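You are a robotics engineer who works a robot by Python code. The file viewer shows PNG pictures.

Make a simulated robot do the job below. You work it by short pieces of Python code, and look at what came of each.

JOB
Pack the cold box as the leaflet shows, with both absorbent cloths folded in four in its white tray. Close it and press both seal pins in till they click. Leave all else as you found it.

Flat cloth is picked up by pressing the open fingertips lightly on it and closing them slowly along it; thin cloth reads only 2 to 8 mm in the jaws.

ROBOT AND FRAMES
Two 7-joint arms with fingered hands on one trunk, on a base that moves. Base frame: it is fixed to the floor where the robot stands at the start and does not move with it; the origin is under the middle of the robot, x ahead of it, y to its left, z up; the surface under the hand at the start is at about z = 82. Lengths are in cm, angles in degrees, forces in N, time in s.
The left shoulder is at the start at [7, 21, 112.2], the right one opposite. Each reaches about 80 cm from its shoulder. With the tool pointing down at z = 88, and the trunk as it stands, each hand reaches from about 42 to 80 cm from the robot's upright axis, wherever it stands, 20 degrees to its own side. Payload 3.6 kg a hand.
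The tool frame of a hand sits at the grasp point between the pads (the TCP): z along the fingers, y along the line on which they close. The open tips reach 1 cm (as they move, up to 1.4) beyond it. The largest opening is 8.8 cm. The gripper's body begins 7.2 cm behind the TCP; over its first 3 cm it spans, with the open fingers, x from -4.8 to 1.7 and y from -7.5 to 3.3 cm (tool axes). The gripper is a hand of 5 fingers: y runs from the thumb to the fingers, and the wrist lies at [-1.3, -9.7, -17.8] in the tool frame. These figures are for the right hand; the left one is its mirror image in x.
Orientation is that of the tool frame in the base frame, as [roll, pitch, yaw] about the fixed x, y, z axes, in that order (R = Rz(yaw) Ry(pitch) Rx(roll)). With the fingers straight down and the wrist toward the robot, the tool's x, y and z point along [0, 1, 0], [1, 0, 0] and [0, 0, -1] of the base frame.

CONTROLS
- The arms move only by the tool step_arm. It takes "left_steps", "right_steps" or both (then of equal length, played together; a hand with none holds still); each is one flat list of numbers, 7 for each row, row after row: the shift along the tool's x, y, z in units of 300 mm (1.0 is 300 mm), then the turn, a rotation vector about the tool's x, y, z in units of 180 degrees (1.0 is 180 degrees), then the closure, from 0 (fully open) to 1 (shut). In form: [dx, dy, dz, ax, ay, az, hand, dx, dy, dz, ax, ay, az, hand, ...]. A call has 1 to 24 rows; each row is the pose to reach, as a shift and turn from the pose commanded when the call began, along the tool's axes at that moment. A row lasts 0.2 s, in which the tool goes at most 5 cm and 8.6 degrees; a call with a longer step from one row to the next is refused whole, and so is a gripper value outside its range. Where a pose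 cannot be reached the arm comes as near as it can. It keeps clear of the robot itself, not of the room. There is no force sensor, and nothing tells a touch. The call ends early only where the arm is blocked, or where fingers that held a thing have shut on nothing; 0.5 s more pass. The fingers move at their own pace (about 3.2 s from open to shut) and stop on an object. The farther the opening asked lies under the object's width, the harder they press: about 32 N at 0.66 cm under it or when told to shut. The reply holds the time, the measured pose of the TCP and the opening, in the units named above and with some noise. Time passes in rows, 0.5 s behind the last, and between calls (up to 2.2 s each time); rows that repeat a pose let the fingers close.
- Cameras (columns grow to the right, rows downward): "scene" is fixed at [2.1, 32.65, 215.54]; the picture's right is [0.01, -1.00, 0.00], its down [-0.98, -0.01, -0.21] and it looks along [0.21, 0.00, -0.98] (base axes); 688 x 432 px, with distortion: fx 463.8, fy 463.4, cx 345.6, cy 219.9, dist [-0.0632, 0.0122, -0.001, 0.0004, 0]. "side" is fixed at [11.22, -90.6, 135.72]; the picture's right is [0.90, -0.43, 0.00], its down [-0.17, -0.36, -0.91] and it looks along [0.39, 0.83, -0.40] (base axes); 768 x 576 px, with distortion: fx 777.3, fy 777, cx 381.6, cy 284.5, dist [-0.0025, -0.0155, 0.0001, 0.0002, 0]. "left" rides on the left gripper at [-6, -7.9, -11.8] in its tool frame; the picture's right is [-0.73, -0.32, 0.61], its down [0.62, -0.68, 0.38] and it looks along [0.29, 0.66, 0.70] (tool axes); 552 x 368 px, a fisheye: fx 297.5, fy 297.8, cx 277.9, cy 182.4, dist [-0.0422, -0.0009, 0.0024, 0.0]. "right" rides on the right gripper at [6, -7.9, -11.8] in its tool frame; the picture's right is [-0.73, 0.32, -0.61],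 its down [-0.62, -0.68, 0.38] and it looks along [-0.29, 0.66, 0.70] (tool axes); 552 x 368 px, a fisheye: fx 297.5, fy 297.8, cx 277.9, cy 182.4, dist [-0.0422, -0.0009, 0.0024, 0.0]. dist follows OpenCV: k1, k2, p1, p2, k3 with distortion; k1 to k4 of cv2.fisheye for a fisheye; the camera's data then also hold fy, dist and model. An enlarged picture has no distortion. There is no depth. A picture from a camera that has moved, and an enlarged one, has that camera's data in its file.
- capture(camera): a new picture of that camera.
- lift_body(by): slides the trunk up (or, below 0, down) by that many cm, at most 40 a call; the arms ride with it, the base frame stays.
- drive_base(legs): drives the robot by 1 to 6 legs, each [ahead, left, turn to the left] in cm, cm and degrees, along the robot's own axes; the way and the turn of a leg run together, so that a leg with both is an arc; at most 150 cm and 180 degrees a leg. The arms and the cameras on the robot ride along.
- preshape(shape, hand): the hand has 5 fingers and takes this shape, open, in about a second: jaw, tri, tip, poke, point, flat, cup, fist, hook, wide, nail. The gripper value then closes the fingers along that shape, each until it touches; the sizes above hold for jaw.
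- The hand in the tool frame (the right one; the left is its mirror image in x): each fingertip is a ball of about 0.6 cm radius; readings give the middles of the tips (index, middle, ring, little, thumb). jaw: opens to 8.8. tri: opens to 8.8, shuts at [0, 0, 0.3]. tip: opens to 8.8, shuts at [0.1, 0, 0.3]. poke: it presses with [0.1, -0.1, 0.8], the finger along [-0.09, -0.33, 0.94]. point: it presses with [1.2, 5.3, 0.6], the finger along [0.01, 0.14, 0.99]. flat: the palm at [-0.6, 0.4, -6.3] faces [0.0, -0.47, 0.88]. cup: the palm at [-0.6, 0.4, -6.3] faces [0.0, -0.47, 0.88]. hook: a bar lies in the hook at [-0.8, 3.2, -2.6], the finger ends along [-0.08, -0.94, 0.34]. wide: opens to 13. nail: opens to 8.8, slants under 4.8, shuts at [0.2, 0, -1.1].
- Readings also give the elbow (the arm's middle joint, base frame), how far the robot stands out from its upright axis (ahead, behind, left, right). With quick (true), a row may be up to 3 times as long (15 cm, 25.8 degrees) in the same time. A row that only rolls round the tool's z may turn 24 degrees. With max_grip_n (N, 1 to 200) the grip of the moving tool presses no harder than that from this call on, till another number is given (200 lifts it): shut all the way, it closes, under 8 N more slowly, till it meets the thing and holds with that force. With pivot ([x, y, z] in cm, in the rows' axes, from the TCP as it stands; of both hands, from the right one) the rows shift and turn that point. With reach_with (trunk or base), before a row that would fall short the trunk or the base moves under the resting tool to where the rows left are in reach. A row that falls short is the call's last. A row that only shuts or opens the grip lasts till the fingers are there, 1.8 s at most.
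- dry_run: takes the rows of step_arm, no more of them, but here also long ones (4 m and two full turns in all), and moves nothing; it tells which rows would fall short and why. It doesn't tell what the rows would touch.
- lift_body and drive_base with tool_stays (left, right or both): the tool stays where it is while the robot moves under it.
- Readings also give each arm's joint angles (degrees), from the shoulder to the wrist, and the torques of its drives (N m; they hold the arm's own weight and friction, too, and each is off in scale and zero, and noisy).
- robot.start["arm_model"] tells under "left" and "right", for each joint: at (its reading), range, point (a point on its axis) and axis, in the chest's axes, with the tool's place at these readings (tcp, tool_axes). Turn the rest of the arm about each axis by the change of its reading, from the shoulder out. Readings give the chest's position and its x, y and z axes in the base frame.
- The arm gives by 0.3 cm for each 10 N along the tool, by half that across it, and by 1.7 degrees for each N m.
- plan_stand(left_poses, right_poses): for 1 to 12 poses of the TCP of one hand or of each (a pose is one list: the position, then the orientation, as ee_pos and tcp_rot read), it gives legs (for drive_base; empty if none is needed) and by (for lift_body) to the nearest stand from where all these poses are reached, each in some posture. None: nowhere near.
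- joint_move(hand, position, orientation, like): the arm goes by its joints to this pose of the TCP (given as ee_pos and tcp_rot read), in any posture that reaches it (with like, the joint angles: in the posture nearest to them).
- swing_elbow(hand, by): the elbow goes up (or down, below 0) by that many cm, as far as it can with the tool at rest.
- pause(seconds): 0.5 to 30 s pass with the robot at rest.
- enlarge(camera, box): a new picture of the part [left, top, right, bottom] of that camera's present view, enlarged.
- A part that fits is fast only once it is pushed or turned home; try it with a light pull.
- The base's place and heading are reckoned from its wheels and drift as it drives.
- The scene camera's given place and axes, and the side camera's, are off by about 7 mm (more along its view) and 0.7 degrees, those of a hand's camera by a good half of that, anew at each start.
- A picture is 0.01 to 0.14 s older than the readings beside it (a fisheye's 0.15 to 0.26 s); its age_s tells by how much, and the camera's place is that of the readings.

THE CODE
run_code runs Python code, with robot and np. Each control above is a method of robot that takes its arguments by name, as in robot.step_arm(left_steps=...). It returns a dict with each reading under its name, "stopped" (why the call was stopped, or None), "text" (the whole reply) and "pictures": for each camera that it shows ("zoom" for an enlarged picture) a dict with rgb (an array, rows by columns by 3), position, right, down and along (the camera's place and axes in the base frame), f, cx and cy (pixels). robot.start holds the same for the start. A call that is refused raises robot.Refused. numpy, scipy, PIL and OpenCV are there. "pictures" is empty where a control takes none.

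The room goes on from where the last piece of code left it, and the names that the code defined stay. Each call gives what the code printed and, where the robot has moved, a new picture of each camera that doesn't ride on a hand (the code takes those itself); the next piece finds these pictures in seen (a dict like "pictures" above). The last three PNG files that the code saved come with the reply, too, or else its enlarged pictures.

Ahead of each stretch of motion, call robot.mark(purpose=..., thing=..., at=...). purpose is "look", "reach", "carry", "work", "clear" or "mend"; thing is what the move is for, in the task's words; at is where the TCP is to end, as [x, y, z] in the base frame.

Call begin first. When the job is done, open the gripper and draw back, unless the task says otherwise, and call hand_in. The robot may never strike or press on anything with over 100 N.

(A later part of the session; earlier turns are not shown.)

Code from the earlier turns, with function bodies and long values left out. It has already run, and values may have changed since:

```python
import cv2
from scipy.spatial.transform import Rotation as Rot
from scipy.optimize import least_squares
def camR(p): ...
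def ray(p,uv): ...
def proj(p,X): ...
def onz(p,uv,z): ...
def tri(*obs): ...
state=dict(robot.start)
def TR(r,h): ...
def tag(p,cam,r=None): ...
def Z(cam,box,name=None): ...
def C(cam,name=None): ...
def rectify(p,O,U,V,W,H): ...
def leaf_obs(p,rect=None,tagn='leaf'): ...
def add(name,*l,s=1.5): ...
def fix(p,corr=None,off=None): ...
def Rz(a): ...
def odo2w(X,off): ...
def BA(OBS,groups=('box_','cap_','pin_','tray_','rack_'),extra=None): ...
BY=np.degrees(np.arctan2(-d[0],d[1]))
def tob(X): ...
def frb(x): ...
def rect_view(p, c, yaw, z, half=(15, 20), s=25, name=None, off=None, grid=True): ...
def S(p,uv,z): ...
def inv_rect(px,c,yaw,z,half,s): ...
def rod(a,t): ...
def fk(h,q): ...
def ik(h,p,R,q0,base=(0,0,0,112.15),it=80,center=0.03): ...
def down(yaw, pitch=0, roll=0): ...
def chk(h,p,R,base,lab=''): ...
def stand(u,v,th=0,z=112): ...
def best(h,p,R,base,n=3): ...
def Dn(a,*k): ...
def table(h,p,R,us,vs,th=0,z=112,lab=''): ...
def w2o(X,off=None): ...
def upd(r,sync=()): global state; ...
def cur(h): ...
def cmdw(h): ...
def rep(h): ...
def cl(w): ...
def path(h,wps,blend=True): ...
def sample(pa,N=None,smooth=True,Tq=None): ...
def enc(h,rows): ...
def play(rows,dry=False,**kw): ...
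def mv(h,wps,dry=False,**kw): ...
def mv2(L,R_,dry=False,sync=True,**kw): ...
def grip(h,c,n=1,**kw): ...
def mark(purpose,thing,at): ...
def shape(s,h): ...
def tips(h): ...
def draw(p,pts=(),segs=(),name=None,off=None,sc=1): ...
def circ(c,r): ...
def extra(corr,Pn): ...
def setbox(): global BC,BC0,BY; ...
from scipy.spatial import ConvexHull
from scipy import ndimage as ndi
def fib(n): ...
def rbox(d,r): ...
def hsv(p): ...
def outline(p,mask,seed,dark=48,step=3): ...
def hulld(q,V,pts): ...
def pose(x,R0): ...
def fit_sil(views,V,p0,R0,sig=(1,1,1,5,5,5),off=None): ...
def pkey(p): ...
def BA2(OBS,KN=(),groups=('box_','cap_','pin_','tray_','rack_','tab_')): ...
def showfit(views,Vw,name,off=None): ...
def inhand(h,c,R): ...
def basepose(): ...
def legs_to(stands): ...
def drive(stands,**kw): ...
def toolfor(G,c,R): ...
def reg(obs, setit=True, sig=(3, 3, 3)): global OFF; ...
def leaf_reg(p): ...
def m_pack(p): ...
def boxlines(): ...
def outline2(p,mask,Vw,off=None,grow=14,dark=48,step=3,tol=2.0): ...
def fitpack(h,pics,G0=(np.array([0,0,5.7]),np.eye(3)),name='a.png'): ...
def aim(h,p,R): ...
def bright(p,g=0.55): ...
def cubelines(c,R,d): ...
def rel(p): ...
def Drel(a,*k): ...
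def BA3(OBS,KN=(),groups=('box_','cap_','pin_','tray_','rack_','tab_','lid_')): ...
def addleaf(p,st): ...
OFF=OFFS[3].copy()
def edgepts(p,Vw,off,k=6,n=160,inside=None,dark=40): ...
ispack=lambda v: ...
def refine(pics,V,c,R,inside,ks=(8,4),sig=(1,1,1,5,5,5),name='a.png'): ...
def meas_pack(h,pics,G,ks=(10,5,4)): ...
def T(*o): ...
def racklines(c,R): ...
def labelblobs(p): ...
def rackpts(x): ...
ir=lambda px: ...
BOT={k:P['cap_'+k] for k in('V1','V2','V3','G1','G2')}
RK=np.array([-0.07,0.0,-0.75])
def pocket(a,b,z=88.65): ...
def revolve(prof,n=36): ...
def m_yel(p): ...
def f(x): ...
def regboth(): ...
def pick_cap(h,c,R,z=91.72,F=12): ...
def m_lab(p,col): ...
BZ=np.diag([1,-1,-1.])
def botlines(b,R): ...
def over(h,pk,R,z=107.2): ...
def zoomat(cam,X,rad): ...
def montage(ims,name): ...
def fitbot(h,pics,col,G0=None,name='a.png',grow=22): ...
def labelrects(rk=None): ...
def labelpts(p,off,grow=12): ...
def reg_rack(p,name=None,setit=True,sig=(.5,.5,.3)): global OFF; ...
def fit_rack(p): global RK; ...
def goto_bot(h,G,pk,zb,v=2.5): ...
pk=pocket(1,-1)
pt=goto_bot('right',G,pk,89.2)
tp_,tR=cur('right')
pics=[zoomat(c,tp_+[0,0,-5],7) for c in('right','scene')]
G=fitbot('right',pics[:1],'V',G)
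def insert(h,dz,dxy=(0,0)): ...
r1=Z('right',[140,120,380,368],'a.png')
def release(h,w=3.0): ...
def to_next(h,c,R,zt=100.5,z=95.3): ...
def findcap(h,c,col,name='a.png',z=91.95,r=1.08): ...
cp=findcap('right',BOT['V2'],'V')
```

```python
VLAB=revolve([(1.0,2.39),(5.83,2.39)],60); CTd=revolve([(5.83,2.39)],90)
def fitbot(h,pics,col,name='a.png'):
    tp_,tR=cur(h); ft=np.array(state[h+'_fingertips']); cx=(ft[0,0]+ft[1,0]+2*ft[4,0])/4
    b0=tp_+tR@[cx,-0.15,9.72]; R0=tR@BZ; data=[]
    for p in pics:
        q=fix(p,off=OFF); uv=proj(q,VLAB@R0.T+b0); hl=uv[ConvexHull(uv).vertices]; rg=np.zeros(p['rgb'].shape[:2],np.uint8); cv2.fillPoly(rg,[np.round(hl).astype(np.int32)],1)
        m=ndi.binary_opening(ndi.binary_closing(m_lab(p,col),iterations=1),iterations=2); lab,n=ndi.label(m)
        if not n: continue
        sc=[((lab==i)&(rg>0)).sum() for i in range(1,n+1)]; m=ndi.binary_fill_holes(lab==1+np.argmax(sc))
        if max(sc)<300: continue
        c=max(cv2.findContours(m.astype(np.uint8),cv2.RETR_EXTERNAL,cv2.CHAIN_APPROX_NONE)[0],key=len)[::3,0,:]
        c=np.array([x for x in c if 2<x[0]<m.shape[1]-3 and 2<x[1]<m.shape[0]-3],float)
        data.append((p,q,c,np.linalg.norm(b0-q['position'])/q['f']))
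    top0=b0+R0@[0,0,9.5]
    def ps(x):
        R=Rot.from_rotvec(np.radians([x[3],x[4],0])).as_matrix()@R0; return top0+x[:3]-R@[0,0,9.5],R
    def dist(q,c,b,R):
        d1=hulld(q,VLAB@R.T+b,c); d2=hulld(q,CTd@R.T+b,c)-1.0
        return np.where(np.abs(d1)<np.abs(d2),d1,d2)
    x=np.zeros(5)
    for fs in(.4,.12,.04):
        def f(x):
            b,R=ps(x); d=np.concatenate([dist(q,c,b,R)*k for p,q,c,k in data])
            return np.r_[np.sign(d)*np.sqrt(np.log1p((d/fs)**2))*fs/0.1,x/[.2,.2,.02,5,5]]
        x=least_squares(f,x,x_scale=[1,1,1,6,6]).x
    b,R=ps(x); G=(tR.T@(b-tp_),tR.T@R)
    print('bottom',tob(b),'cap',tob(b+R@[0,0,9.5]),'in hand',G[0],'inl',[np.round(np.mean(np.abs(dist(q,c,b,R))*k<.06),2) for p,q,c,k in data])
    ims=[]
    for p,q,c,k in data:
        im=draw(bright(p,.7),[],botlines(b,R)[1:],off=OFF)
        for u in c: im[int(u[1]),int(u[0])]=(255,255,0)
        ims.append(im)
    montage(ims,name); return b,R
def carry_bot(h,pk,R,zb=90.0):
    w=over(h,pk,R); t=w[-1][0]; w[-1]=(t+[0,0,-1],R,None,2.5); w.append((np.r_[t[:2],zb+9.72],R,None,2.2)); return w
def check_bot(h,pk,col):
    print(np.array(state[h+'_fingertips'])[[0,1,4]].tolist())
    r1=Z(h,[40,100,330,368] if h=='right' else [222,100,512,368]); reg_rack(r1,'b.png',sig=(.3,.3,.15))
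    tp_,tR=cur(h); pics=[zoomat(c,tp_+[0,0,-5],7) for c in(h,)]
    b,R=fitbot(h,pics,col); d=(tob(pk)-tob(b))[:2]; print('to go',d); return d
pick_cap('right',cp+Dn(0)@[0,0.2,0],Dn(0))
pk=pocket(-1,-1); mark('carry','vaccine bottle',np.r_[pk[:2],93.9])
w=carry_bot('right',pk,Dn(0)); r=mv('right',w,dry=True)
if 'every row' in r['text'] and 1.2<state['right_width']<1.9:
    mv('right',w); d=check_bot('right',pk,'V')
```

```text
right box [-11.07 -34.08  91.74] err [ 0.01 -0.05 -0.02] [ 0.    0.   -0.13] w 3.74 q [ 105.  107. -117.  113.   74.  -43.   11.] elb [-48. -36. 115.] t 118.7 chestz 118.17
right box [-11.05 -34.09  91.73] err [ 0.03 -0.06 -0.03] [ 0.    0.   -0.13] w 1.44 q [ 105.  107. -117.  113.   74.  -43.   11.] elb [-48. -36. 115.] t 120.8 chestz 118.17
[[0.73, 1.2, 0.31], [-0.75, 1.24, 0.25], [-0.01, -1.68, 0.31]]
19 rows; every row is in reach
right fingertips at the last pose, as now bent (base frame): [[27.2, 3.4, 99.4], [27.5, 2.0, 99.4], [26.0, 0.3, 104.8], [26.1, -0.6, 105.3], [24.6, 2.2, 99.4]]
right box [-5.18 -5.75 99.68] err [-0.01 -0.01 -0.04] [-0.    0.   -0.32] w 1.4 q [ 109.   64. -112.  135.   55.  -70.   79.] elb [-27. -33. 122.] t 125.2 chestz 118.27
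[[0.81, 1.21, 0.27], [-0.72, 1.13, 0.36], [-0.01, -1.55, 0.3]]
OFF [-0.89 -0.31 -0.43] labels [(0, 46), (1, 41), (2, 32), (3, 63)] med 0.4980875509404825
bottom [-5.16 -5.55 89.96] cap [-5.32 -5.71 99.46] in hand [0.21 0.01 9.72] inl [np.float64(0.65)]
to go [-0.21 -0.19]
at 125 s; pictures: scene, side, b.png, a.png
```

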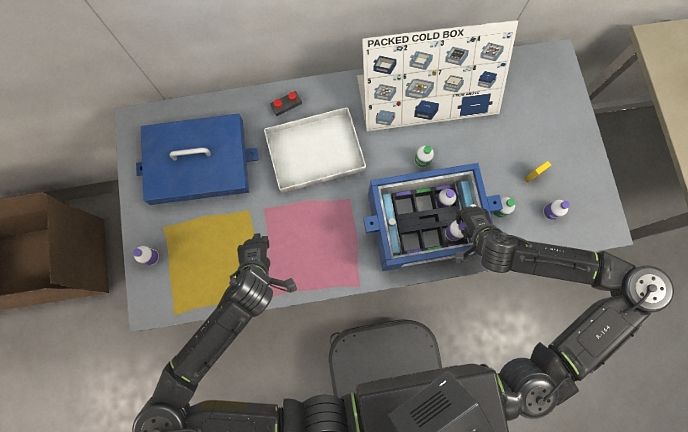

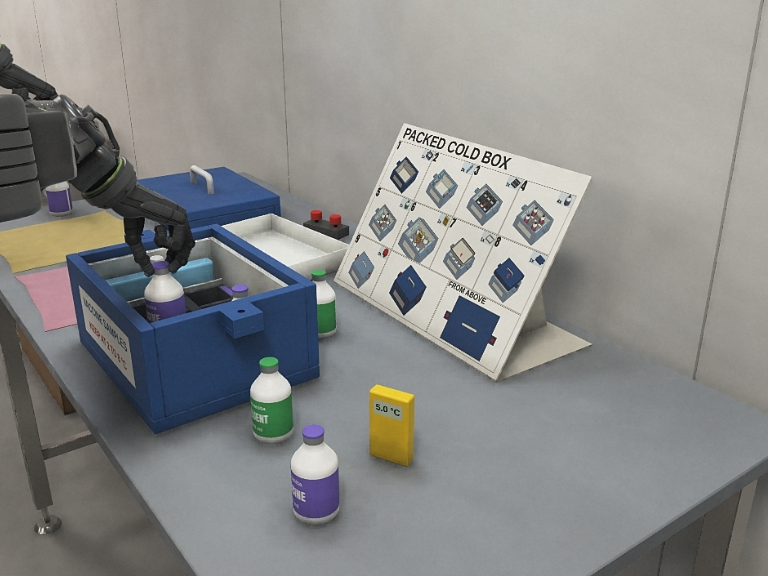

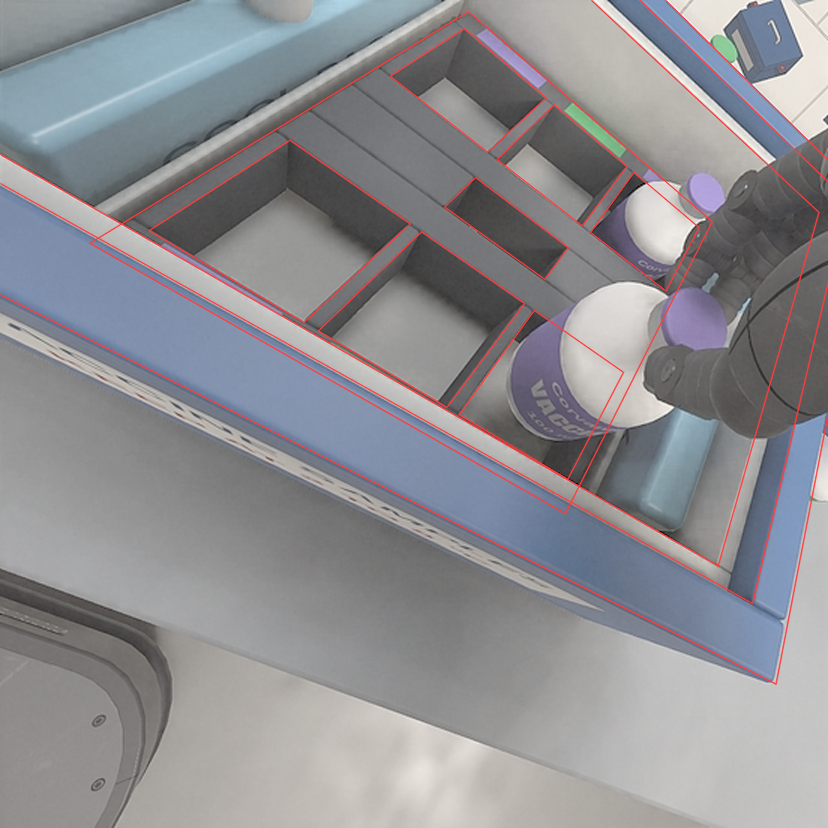

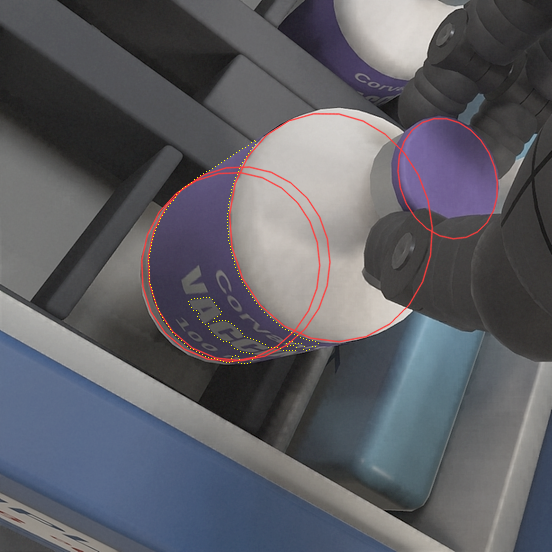

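```python
def seat(h,d):
    e0=(cur(h)[0]-cmdw(h)[0])[2]
    r=insert(h,cur(h)[0][2]-93.87,d); e1=(cur(h)[0]-cmdw(h)[0])[2]; ft=np.array(state[h+'_fingertips'])
    ok=(not r.get('stopped')) and e1-e0<0.3 and state[h+'_width']>1.15 and state[h+'_width']<1.75
    print('seated?',ok,round(e1-e0,2)); return ok
if seat('right',0.9*d):
    Z('right',[140,120,380,368],'c.png')
    mark('clear','vaccine bottle',np.r_[cur('right')[0][:2],100]); release('right')
    mark('reach','vaccine bottle',np.r_[BOT['V3'][:2],91.7])
    mv('right',to_next('right',BOT['V3'],Dn(0)))
    cp=findcap('right',BOT['V3'],'V'); Z('scene',[380,160,500,270],'b.png')
```

```text
right box [-5.36 -5.96 93.93] err [-0.01 -0.04  0.02] [-0.    0.   -0.22] w 1.4 q [ 102.   63. -118.  134.   43.  -65.   84.] elb [-26. -33. 120.] t 128.0 chestz 118.28
[[0.81, 1.21, 0.27], [-0.84, 1.24, 0.25], [0.16, -1.51, 0.34]]
seated? True 0.06
right box [-5.36 -6.   93.88] err [-0.   -0.08 -0.03] [-0.    0.   -0.32] w 2.99 q [ 102.   63. -118.  134.   43.  -65.   84.] elb [-26. -33. 120.] t 129.6 chestz 118.27
right box [ -2.88 -38.11  95.28] err [ 0.03 -0.01 -0.02] [-0.    0.   -0.33] w 3.67 q [ 100.   92. -109.   93.   88.  -44.    2.] elb [-40. -37. 118.] t 133.7 chestz 118.26
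cap at [ -3.1  -37.99  91.95] shift [-0.01  0.1 ] med 1.3931749461232243
at 134 s; pictures: scene, side, c.png, a.png, b.png
```

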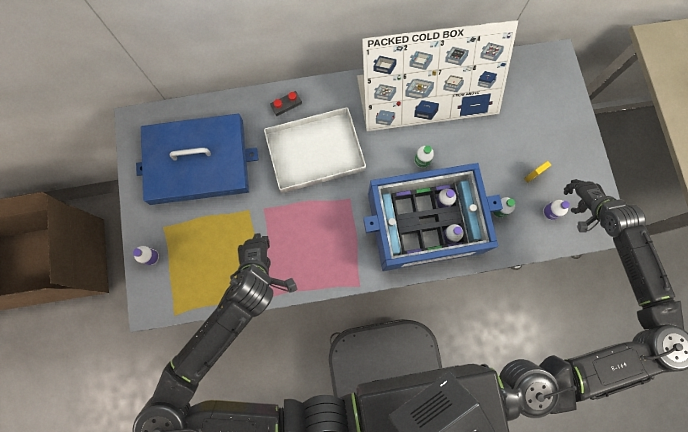

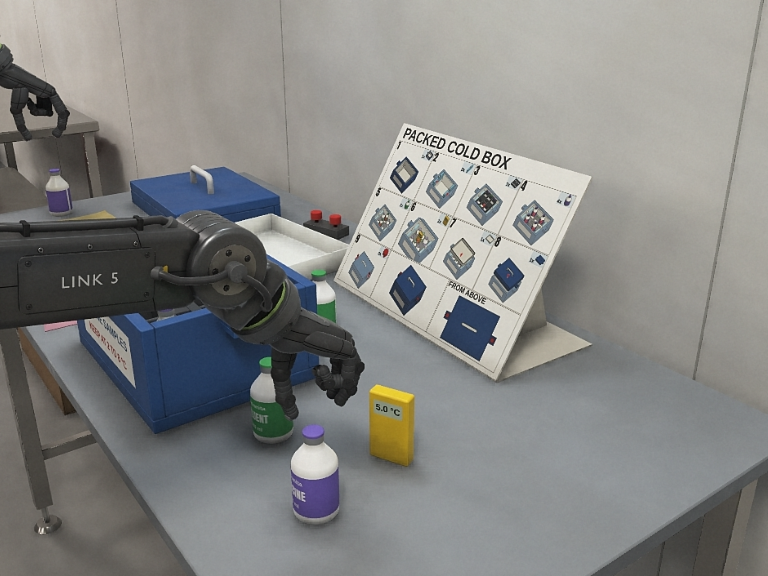

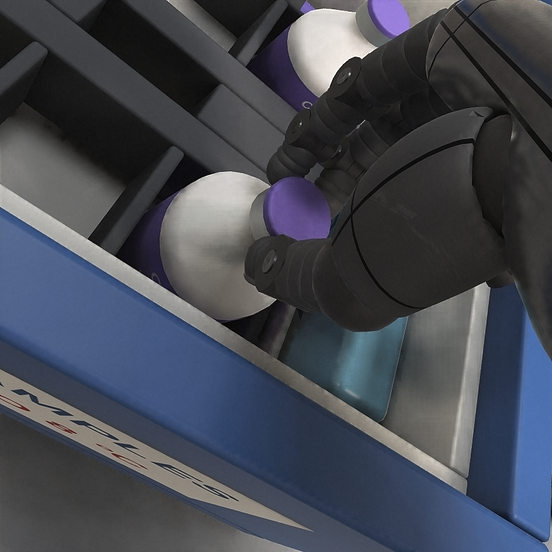

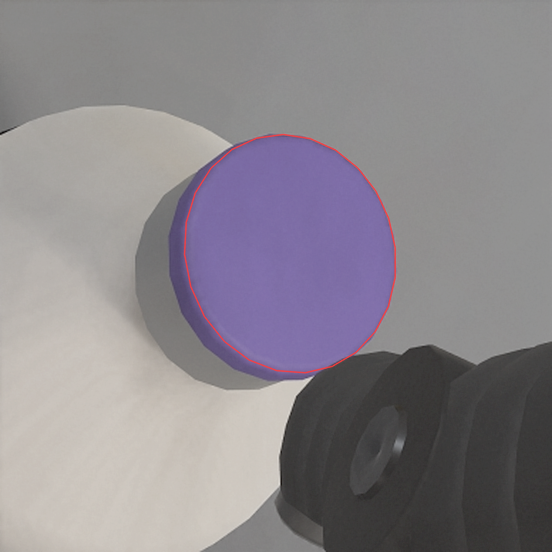

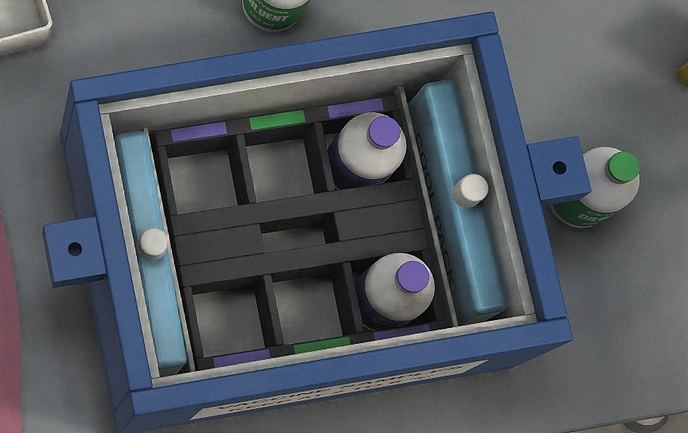

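```python
pick_cap('right',cp+Dn(0)@[0,0.2,0],Dn(0))
pk=pocket(1,1); mark('carry','vaccine bottle',np.r_[pk[:2],93.9])
w=carry_bot('right',pk,Dn(0)); r=mv('right',w,dry=True)
if 'every row' in r['text'] and 1.2<state['right_width']<1.9:
    mv('right',w); d=check_bot('right',pk,'V')
```

```text
right box [ -2.89 -38.    91.74] err [ 0.04 -0.03  0.  ] [ 0.08  0.12 -0.16] w 3.67 q [  96.   90. -112.   91.   89.  -37.    1.] elb [-40. -37. 118.] t 135.0 chestz 118.26
right box [ -2.91 -38.01  91.74] err [ 0.02 -0.04  0.  ] [ 0.08  0.12 -0.16] w 1.26 q [  96.   90. -112.   91.   89.  -37.    1.] elb [-40. -37. 118.] t 137.1 chestz 118.26
[[0.74, 1.27, 0.25], [-0.65, 1.32, 0.34], [0.04, -1.48, 0.35]]
24 rows; every row is in reach
right fingertips at the last pose, as now bent (base frame): [[35.5, 16.7, 99.4], [35.9, 15.3, 99.3], [34.3, 13.6, 104.8], [34.3, 12.7, 105.3], [33.0, 15.5, 99.4]]
right box [ 5.56  5.66 99.76] err [ 0.09 -0.05  0.04] [-0.    0.    0.17] w 1.22 q [ 108.   34. -113.  107.   62.  -64.   83.] elb [-16. -21. 125.] t 143.1 chestz 118.24
[[0.76, 1.08, 0.25], [-0.69, 1.16, 0.25], [-0.23, -1.48, 0.33]]
OFF [-1.   -0.24 -0.4 ] labels [(0, 45), (1, 16), (2, 40), (3, 35)] med 0.4456553394318945
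bottom [ 5.37  5.73 90.04] cap [ 5.35  5.57 99.54] in hand [-0.01 -0.09  9.72] inl [np.float64(0.53)]
to go [-0.09 -0.  ]
at 143 s; pictures: scene, side, b.png, a.png
```

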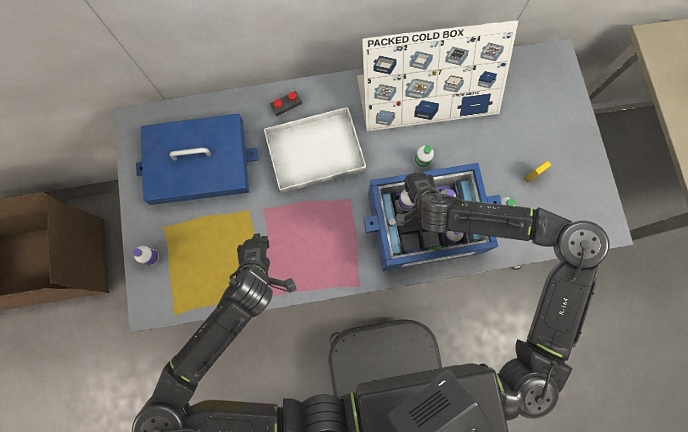

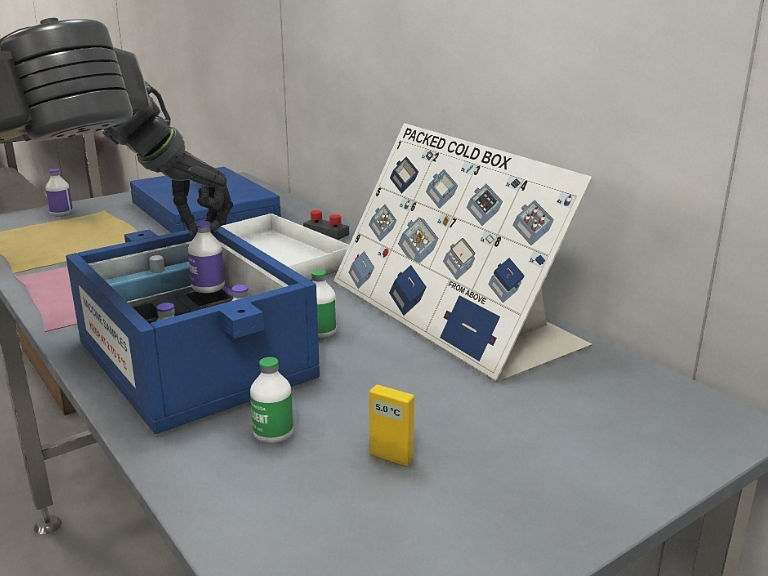

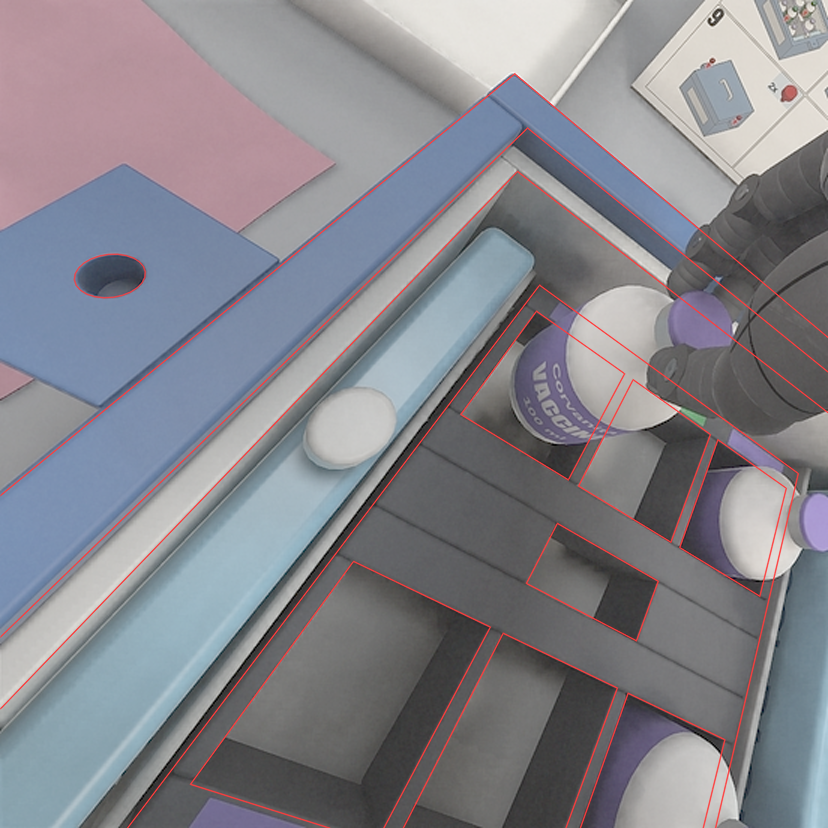

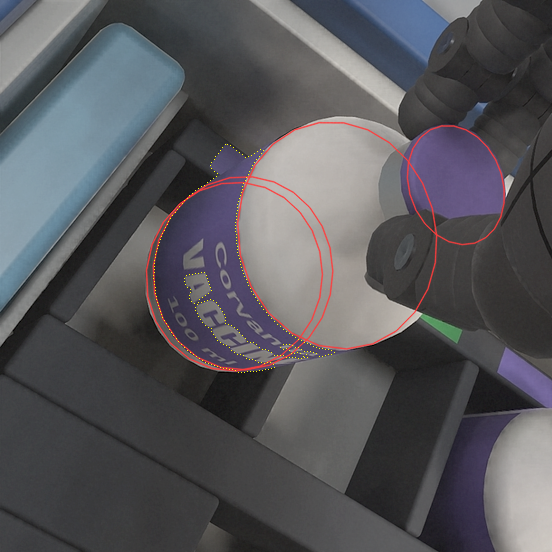

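```python
e0=None
def seat(h,d):
    e0=(cur(h)[0]-cmdw(h)[0])[2]
    r=insert(h,cur(h)[0][2]-93.87,d); e1=(cur(h)[0]-cmdw(h)[0])[2]
    ok=(not r.get('stopped')) and e1-e0<0.3 and 1.0<state[h+'_width']<1.75
    print('seated?',ok,round(e1-e0,2)); return ok
if seat('right',0.9*d):
    mark('clear','vaccine bottle',np.r_[cur('right')[0][:2],100]); release('right')
    mark('reach','diluent bottle',np.r_[BOT['G2'][:2],91.7])
    mv('right',to_next('right',BOT['G2'],Dn(0)))
    cpG=findcap('right',BOT['G2'],'G','c.png'); OFF_G=OFF.copy()
    mark('reach','vaccine bottle',np.r_[BOT['V4'][:2],91.7])
    t=np.r_[BOT['V4'][:2],95.3]+Dn(25)@[0,.2,0]
    w=[(t+Rz(BY)@[-1,-3,5],Dn(25),cl(3.8),4),(t,Dn(25),None,2)]
    r=mv('left',w,dry=True)
    if 'every row' in r['text']:
        mv('left',w); cp=findcap('left',BOT['V4'],'V')
    Z('scene',[380,160,500,270],'b.png')
```

```text
right box [ 5.36  5.75 93.9 ] err [ 0.07 -0.04  0.07] [-0.    0.    0.17] w 1.22 q [ 101.   32. -116.  106.   54.  -61.   88.] elb [-15. -20. 122.] t 145.5 chestz 118.31
[[0.76, 1.08, 0.25], [-0.69, 1.16, 0.25], [-0.09, -1.59, 0.33]]
seated? True 0.03
right box [ 5.26  5.72 93.77] err [-0.02 -0.08 -0.06] [ 0.02 -0.1   0.17] w 3.02 q [ 101.   32. -116.  106.   53.  -61.   88.] elb [-15. -20. 122.] t 147.2 chestz 118.31
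right box [  0.32 -22.99  95.28] err [ 0.   -0.07 -0.02] [-0.02  0.1   0.2 ] w 3.78 q [ 111.   80. -123.  111.   65.  -47.   41.] elb [-34. -36. 120.] t 151.1 chestz 118.28
cap at [  0.11 -22.83  91.95] shift [-0.04  0.09] med 0.9972775190399545
13 rows; every row is in reach
left fingertips at the last pose, as now bent (base frame): [[21.0, 89.7, 95.1], [20.1, 90.9, 95.1], [17.0, 90.4, 100.1], [16.3, 91.1, 100.6], [16.8, 87.6, 95.2]]
left box [ 3.72 80.7  95.31] err [ 0.01 -0.05  0.01] [ 0.06 -0.08 -0.2 ] w 3.85 q [ 102.   72. -122.   53.  103.  -39.    4.] elb [-31.  64. 119.] t 154.1 chestz 118.28
cap at [ 3.7  80.86 91.95] shift [0.13 0.22] med 0.7412358366220388
at 154 s; pictures: scene, side, c.png, a.png, b.png
```

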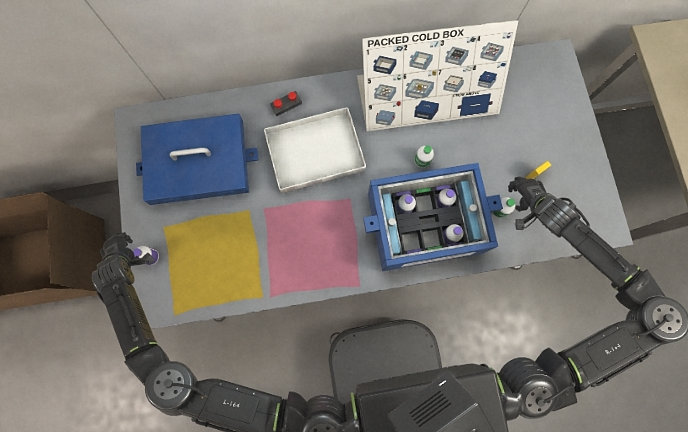

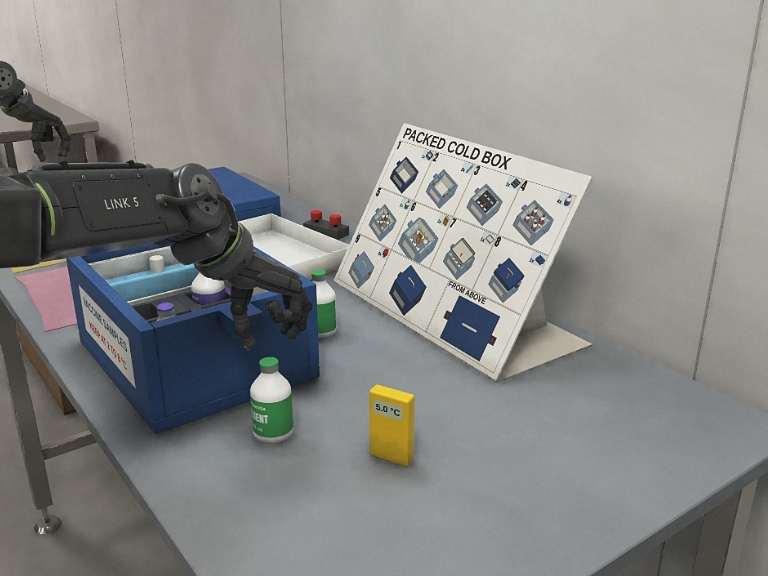

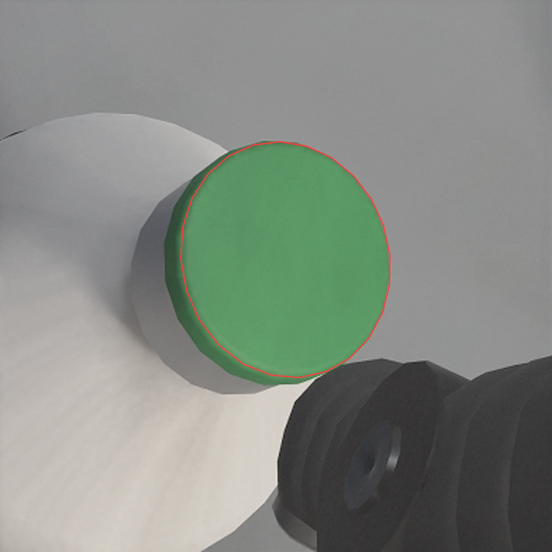

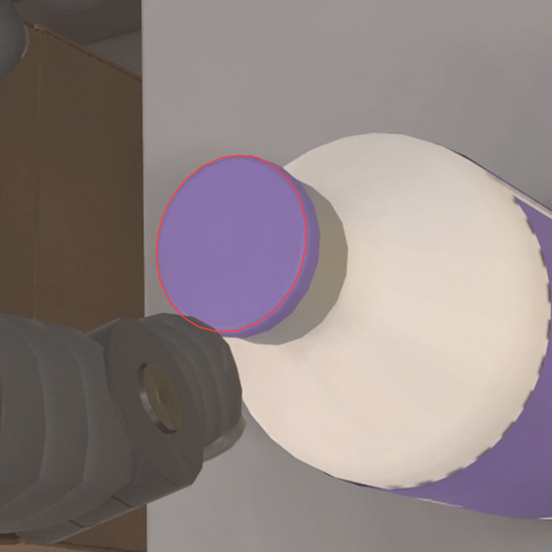

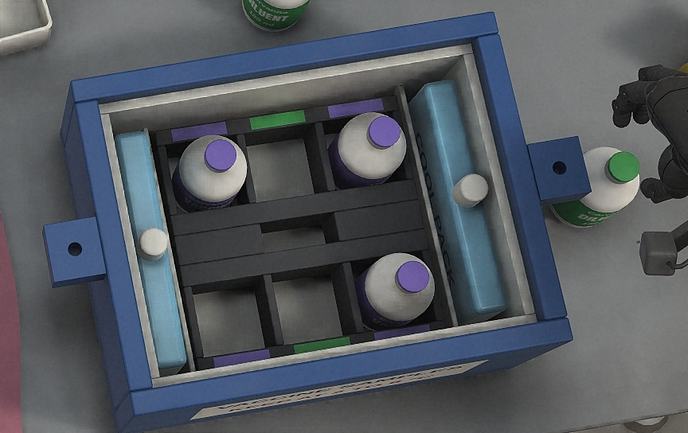

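```python
pick_cap('left',cp+Dn(25)@[0,0.2,0],Dn(25))
pk=pocket(-1,1); mark('carry','vaccine bottle',np.r_[pk[:2],93.9])
pc,Rc=cmdw('left'); t=np.r_[pk[:2],107.2]+Dn(0)@[0,.2,0]
w=[(pc+[0,0,1.5],None,None,1.2),(pc+Rz(BY)@[-0.5,-2,6],None,None,3),(frb([-3,30,107.6]),Dn(5),None,4.2),(t+Rz(BY)@[0,2,0.5],Dn(0),None,4),(t+[0,0,-1],None,None,2.5),(np.r_[t[:2],99.72],None,None,2.2)]
r=mv('left',w,dry=True)
if 'every row' in r['text'] and 1.1<state['left_width']<1.9:
    mv('left',w); d=check_bot('left',pk,'V')
```

```text
left box [ 3.91 80.97 91.75] err [ 0.04 -0.02  0.04] [ 0.12 -0.16  0.09] w 3.85 q [  94.   70. -120.   49.  108.  -35.    2.] elb [-29.  64. 118.] t 155.7 chestz 118.28
left box [ 3.94 80.95 91.75] err [ 0.07 -0.03  0.04] [ 0.12 -0.16  0.09] w 1.22 q [  94.   70. -120.   49.  108.  -35.    2.] elb [-29.  64. 118.] t 158.8 chestz 118.28
[[-0.79, 0.88, 0.37], [0.83, 1.09, 0.31], [-0.04, -1.73, 0.31]]
26 rows; every row is in reach
left fingertips at the last pose, as now bent (base frame): [[25.3, 13.2, 99.3], [25.2, 14.8, 99.4], [23.3, 15.7, 105.1], [23.1, 16.7, 105.5], [22.6, 13.5, 99.4]]
left box [-5.01  5.84 99.68] err [ 0.01 -0.02 -0.04] [ 0.18  0.14 -0.  ] w 1.22 q [ 120.   -2. -118.  107.   74.  -66.  114.] elb [-15.  32. 132.] t 165.7 chestz 118.21
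[[-0.82, 1.0, 0.41], [0.65, 1.11, 0.34], [0.02, -1.66, 0.16]]
OFF [ -1.23   0.31 -10.12] labels [(1, 41), (2, 37)] med 1.7841736445599565
bottom [-4.14  8.95 89.96] cap [-4.06  8.86 99.46] in hand [ 0.04 -0.36  9.72] inl [np.float64(0.88)]
to go [-1.08 -3.1 ]
at 166 s; pictures: scene, side, b.png, a.png
```

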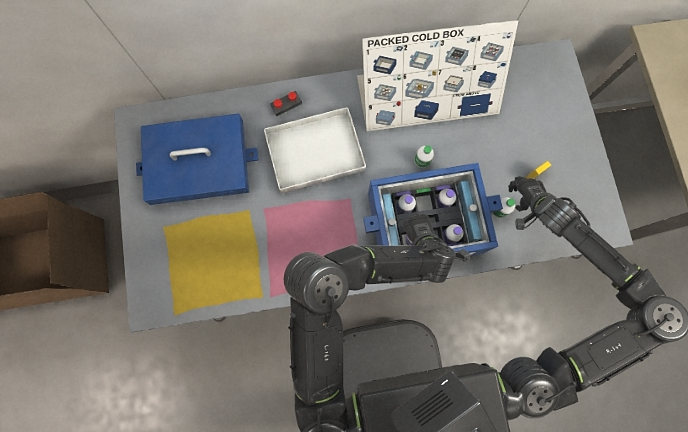

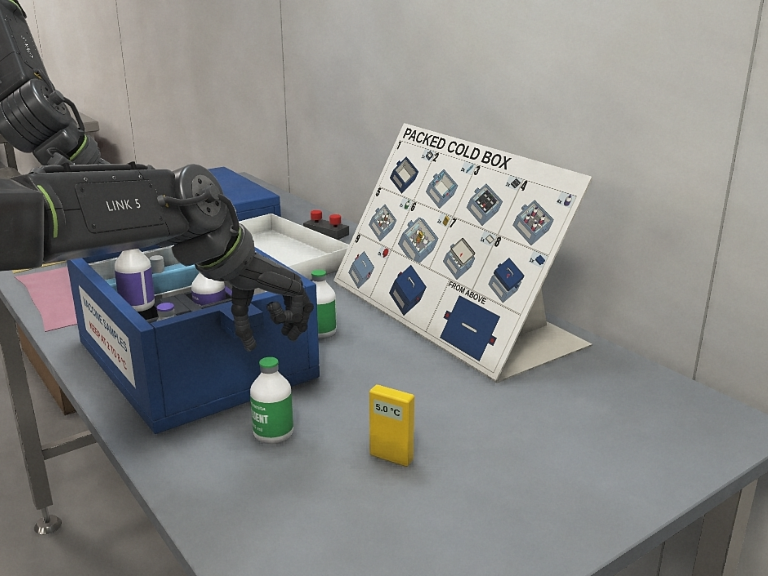

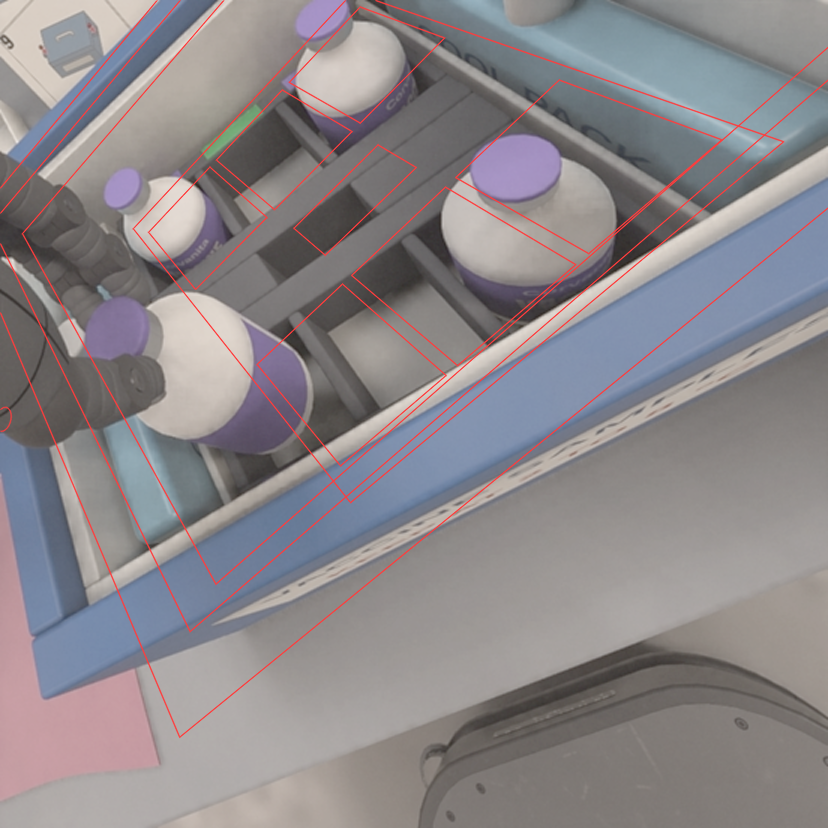

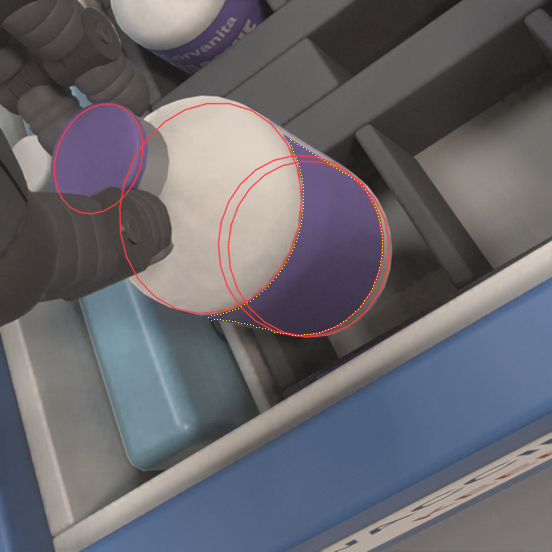

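```python
OFF=OFF_G.copy()
VCAP=revolve([(-0.04,1.08),(-0.3,1.08)],60)
def capcontour(p,X,col,off):
    q=fix(p,off=off); uv=proj(q,VCAP+X); hl=uv[ConvexHull(uv).vertices]; rg=np.zeros(p['rgb'].shape[:2],np.uint8); cv2.fillPoly(rg,[np.round(np.clip(hl,-3000,3000)).astype(np.int32)],1)
    if rg.sum()<100: return None
    g=int(0.6*np.sqrt(rg.sum()/np.pi)); big=cv2.dilate(rg,cv2.getStructuringElement(cv2.MORPH_ELLIPSE,(2*g+1,2*g+1)))>0
    m=ndi.binary_opening(m_lab(p,col)&big,iterations=2); lab,n=ndi.label(m)
    if not n: return None
    sc=[((lab==i)&(rg>0)).sum() for i in range(1,n+1)]
    if max(sc)<0.45*rg.sum(): return None
    m=lab==1+np.argmax(sc); c=max(cv2.findContours(m.astype(np.uint8),cv2.RETR_EXTERNAL,cv2.CHAIN_APPROX_NONE)[0],key=len)[:,0,:]
    c=c[(c[:,0]>2)&(c[:,1]>2)&(c[:,0]<m.shape[1]-3)&(c[:,1]<m.shape[0]-3)]
    return c[::max(1,len(c)//60)].astype(float)
def rob(d,fs): return np.sign(d)*np.sqrt(np.log1p((d/fs)**2))*fs
CAPS={}
def scenecaps(keys):
    s1=Z('scene',[385,170,480,260]); q=fix(s1)
    for k in keys:
        X=pocket(k[0],k[1],94.15); col='G' if k[1]==0 else 'V'; c=capcontour(s1,X,col,OFF)
        if c is None: print(k,'hidden'); continue
        x=X[:2]
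        for fs in(4,1): x=least_squares(lambda x:rob(hulld(q,VCAP+[x[0],x[1],94.15],c),fs),x).x
        CAPS[k]=np.r_[x,94.15]; print(k,tob(CAPS[k]),'pocket',tob(X)[:2])
def reg_caps(p,name='b.png',sig=(.3,.3,.1)):
    global OFF
    D=[(X,capcontour(p,X,'G' if k[1]==0 else 'V',OFF)) for k,X in CAPS.items()]; D=[d for d in D if d[1] is not None]
    x0=OFF.copy(); x=x0.copy(); q0=fix(p,off=OFF)
    for fs in(.3,.1,.03):
        f=lambda x:np.concatenate([rob(hulld(fix(p,off=x),VCAP+X,c)*np.linalg.norm(X-q0['position'])/q0['f'],fs)/0.2 for X,c in D]+[(x-x0)/sig])
        x=least_squares(f,x).x
    print('OFF',x,'caps',len(D),[np.round(np.median(np.abs(hulld(fix(p,off=x),VCAP+X,c))),1) for X,c in D]); OFF=x
    draw(bright(p,.5),[],racklines(pocket(0,0),Rz(BY+RK[2]+90))+boxlines()[:3]+[circ(X,1.08) for X,c in D],name,off=OFF,sc=1.5)
def check_bot(h,pk,col):
    print(np.array(state[h+'_fingertips'])[[0,1,4]].tolist())
    r1=Z(h,[40,100,330,368] if h=='right' else [222,100,512,368]); reg_caps(r1)
    tp_,tR=cur(h); pics=[zoomat(c,tp_+[0,0,-5],7) for c in(h,)]
    b,R=fitbot(h,pics,col); d=(tob(pk)-tob(b))[:2]; print('to go',d); return d
scenecaps([(1,1),(1,-1),(-1,-1)])
d=check_bot('left',pk,'V')
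```

```text
(1, 1) [ 5.3   5.44 94.15] pocket [5.28 5.72]
(1, -1) [ 5.03 -6.17 94.15] pocket [ 5.13 -5.88]
(-1, -1) [-5.36 -5.89 94.15] pocket [-5.37 -5.74]
[[-0.82, 1.0, 0.41], [0.65, 1.11, 0.34], [0.02, -1.66, 0.16]]
OFF [-0.96 -0.39 -0.4 ] caps 3 [np.float64(0.5), np.float64(0.4), np.float64(0.8)]
bottom [-5.38  5.77 89.96] cap [-5.29  5.68 99.46] in hand [ 0.05 -0.37  9.72] inl [np.float64(0.88)]
to go [0.16 0.08]
at 166 s; pictures: b.png, a.png
```

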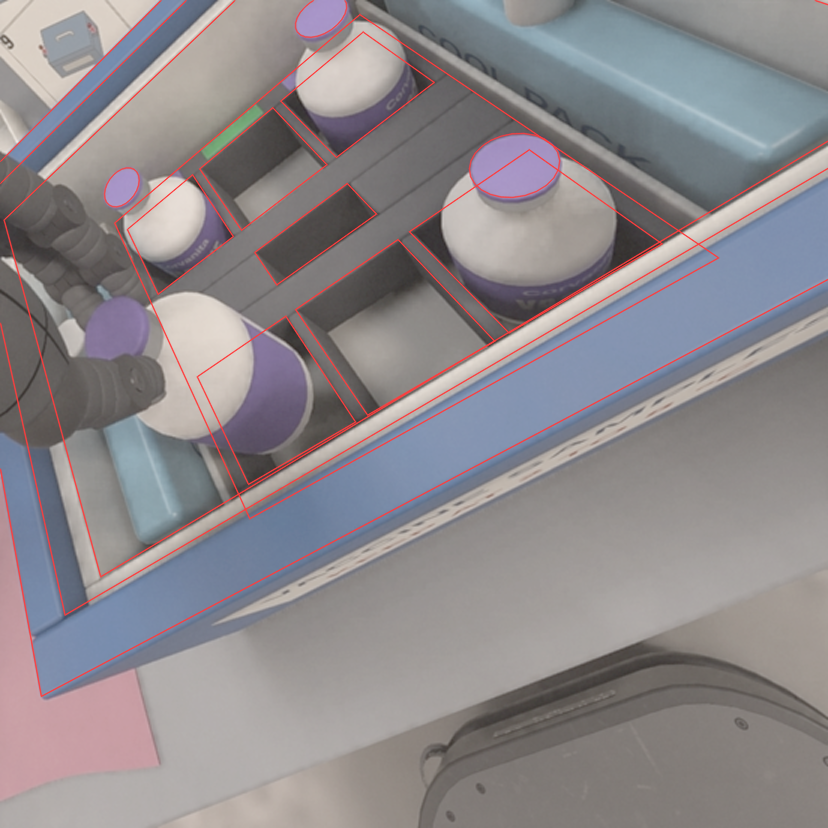

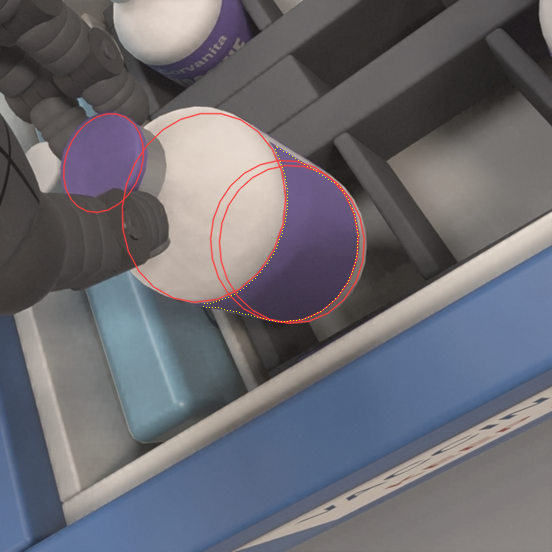

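```python
if seat('left',0.9*d):
    home=rel([46,27,104]); mark('clear','vaccine bottle',home); release('left')
    pc,Rc=cmdw('left')
    mv('left',[(pc+[0,0,2],None,None,1.5),(pc+[0,0,6],None,None,3),(pc+Rz(BY)@[0,3,8],None,cl(4),3.5),(home,Dn(0),None,4)])
    scenecaps([(1,1),(1,-1),(-1,-1),(-1,1)]); Z('scene',[380,160,500,270],'c.png')
    OFF=OFF_G.copy(); mark('reach','diluent bottle',np.r_[BOT['G2'][:2],91.7])
    cp=findcap('right',BOT['G2'],'G')
    pick_cap('right',cp+Dn(0)@[0,0.2,0],Dn(0))
    pk=pocket(-1,0); mark('carry','diluent bottle',np.r_[pk[:2],93.9])
    w=carry_bot('right',pk,Dn(0)); r=mv('right',w,dry=True)
    if 'every row' in r['text'] and 1.1<state['right_width']<1.9:
        mv('right',w); d=check_bot('right',pk,'G')
```

```text
left box [-4.82  5.69 93.96] err [ 0.06 -0.09  0.05] [ 0.18  0.14 -0.  ] w 1.22 q [ 108.   -1. -118.  105.   63.  -71.  116.] elb [-13.  33. 126.] t 167.7 chestz 118.32
[[-0.82, 1.0, 0.41], [0.65, 1.11, 0.34], [0.02, -1.66, 0.16]]
seated? True 0.09
left box [-4.78  5.71 93.89] err [ 0.09 -0.06 -0.02] [ 0.18  0.14 -0.  ] w 3.02 q [ 107.   -1. -118.  105.   62.  -71.  116.] elb [-13.  33. 126.] t 169.4 chestz 118.31
left box [ -3.94  41.3  104.  ] err [ 0.06 -0.09  0.  ] [ 0.06  0.22 -0.  ] w 3.74 q [ 126.   73. -122.  130.   67.  -66.   63.] elb [-33.  64. 124.] t 173.4 chestz 118.31
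(1, 1) [ 5.3   5.44 94.15] pocket [5.28 5.72]
(1, -1) [ 5.03 -6.17 94.15] pocket [ 5.13 -5.88]
(-1, -1) [-5.36 -5.88 94.15] pocket [-5.37 -5.74]
(-1, 1) [-5.1   5.73 94.15] pocket [-5.22  5.86]
cap at [  0.05 -22.86  91.95] shift [-0.09  0.05] med 0.43824952978494025
right box [  0.22 -22.86  91.69] err [ 0.   -0.02 -0.05] [ 0.06  0.21 -0.11] w 3.78 q [ 106.   78. -124.  110.   59.  -42.   47.] elb [-34. -36. 119.] t 174.8 chestz 118.31
right box [  0.23 -22.85  91.69] err [ 0.01 -0.01 -0.05] [ 0.06  0.21 -0.11] w 1.4 q [ 106.   78. -124.  110.   59.  -42.   47.] elb [-34. -36. 119.] t 176.9 chestz 118.31
[[0.69, 1.24, 0.31], [-0.84, 1.09, 0.28], [0.0, -1.51, 0.25]]
17 rows; every row is in reach
right fingertips at the last pose, as now bent (base frame): [[26.3, 9.0, 99.4], [26.5, 7.6, 99.4], [25.1, 6.0, 104.8], [25.1, 5.0, 105.3], [23.8, 7.8, 99.5]]
right box [-5.05  0.1  99.71] err [ 0.04  0.05 -0.01] [-0.02  0.1  -0.3 ] w 1.4 q [ 117.   49. -121.  134.   56.  -68.   93.] elb [-22. -28. 127.] t 180.8 chestz 118.28
[[0.69, 1.24, 0.31], [-0.84, 1.09, 0.28], [0.0, -1.51, 0.25]]
OFF [-0.86 -0.46 -0.4 ] caps 3 [np.float64(1.1), np.float64(0.5), np.float64(1.1)]
bottom [-5.1  -0.16 89.99] cap [-5.08 -0.05 99.49] in hand [-0.03 -0.14  9.72] inl [np.float64(0.51)]
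to go [-0.2   0.22]
at 181 s; pictures: scene, side, c.png, b.png, a.png
```

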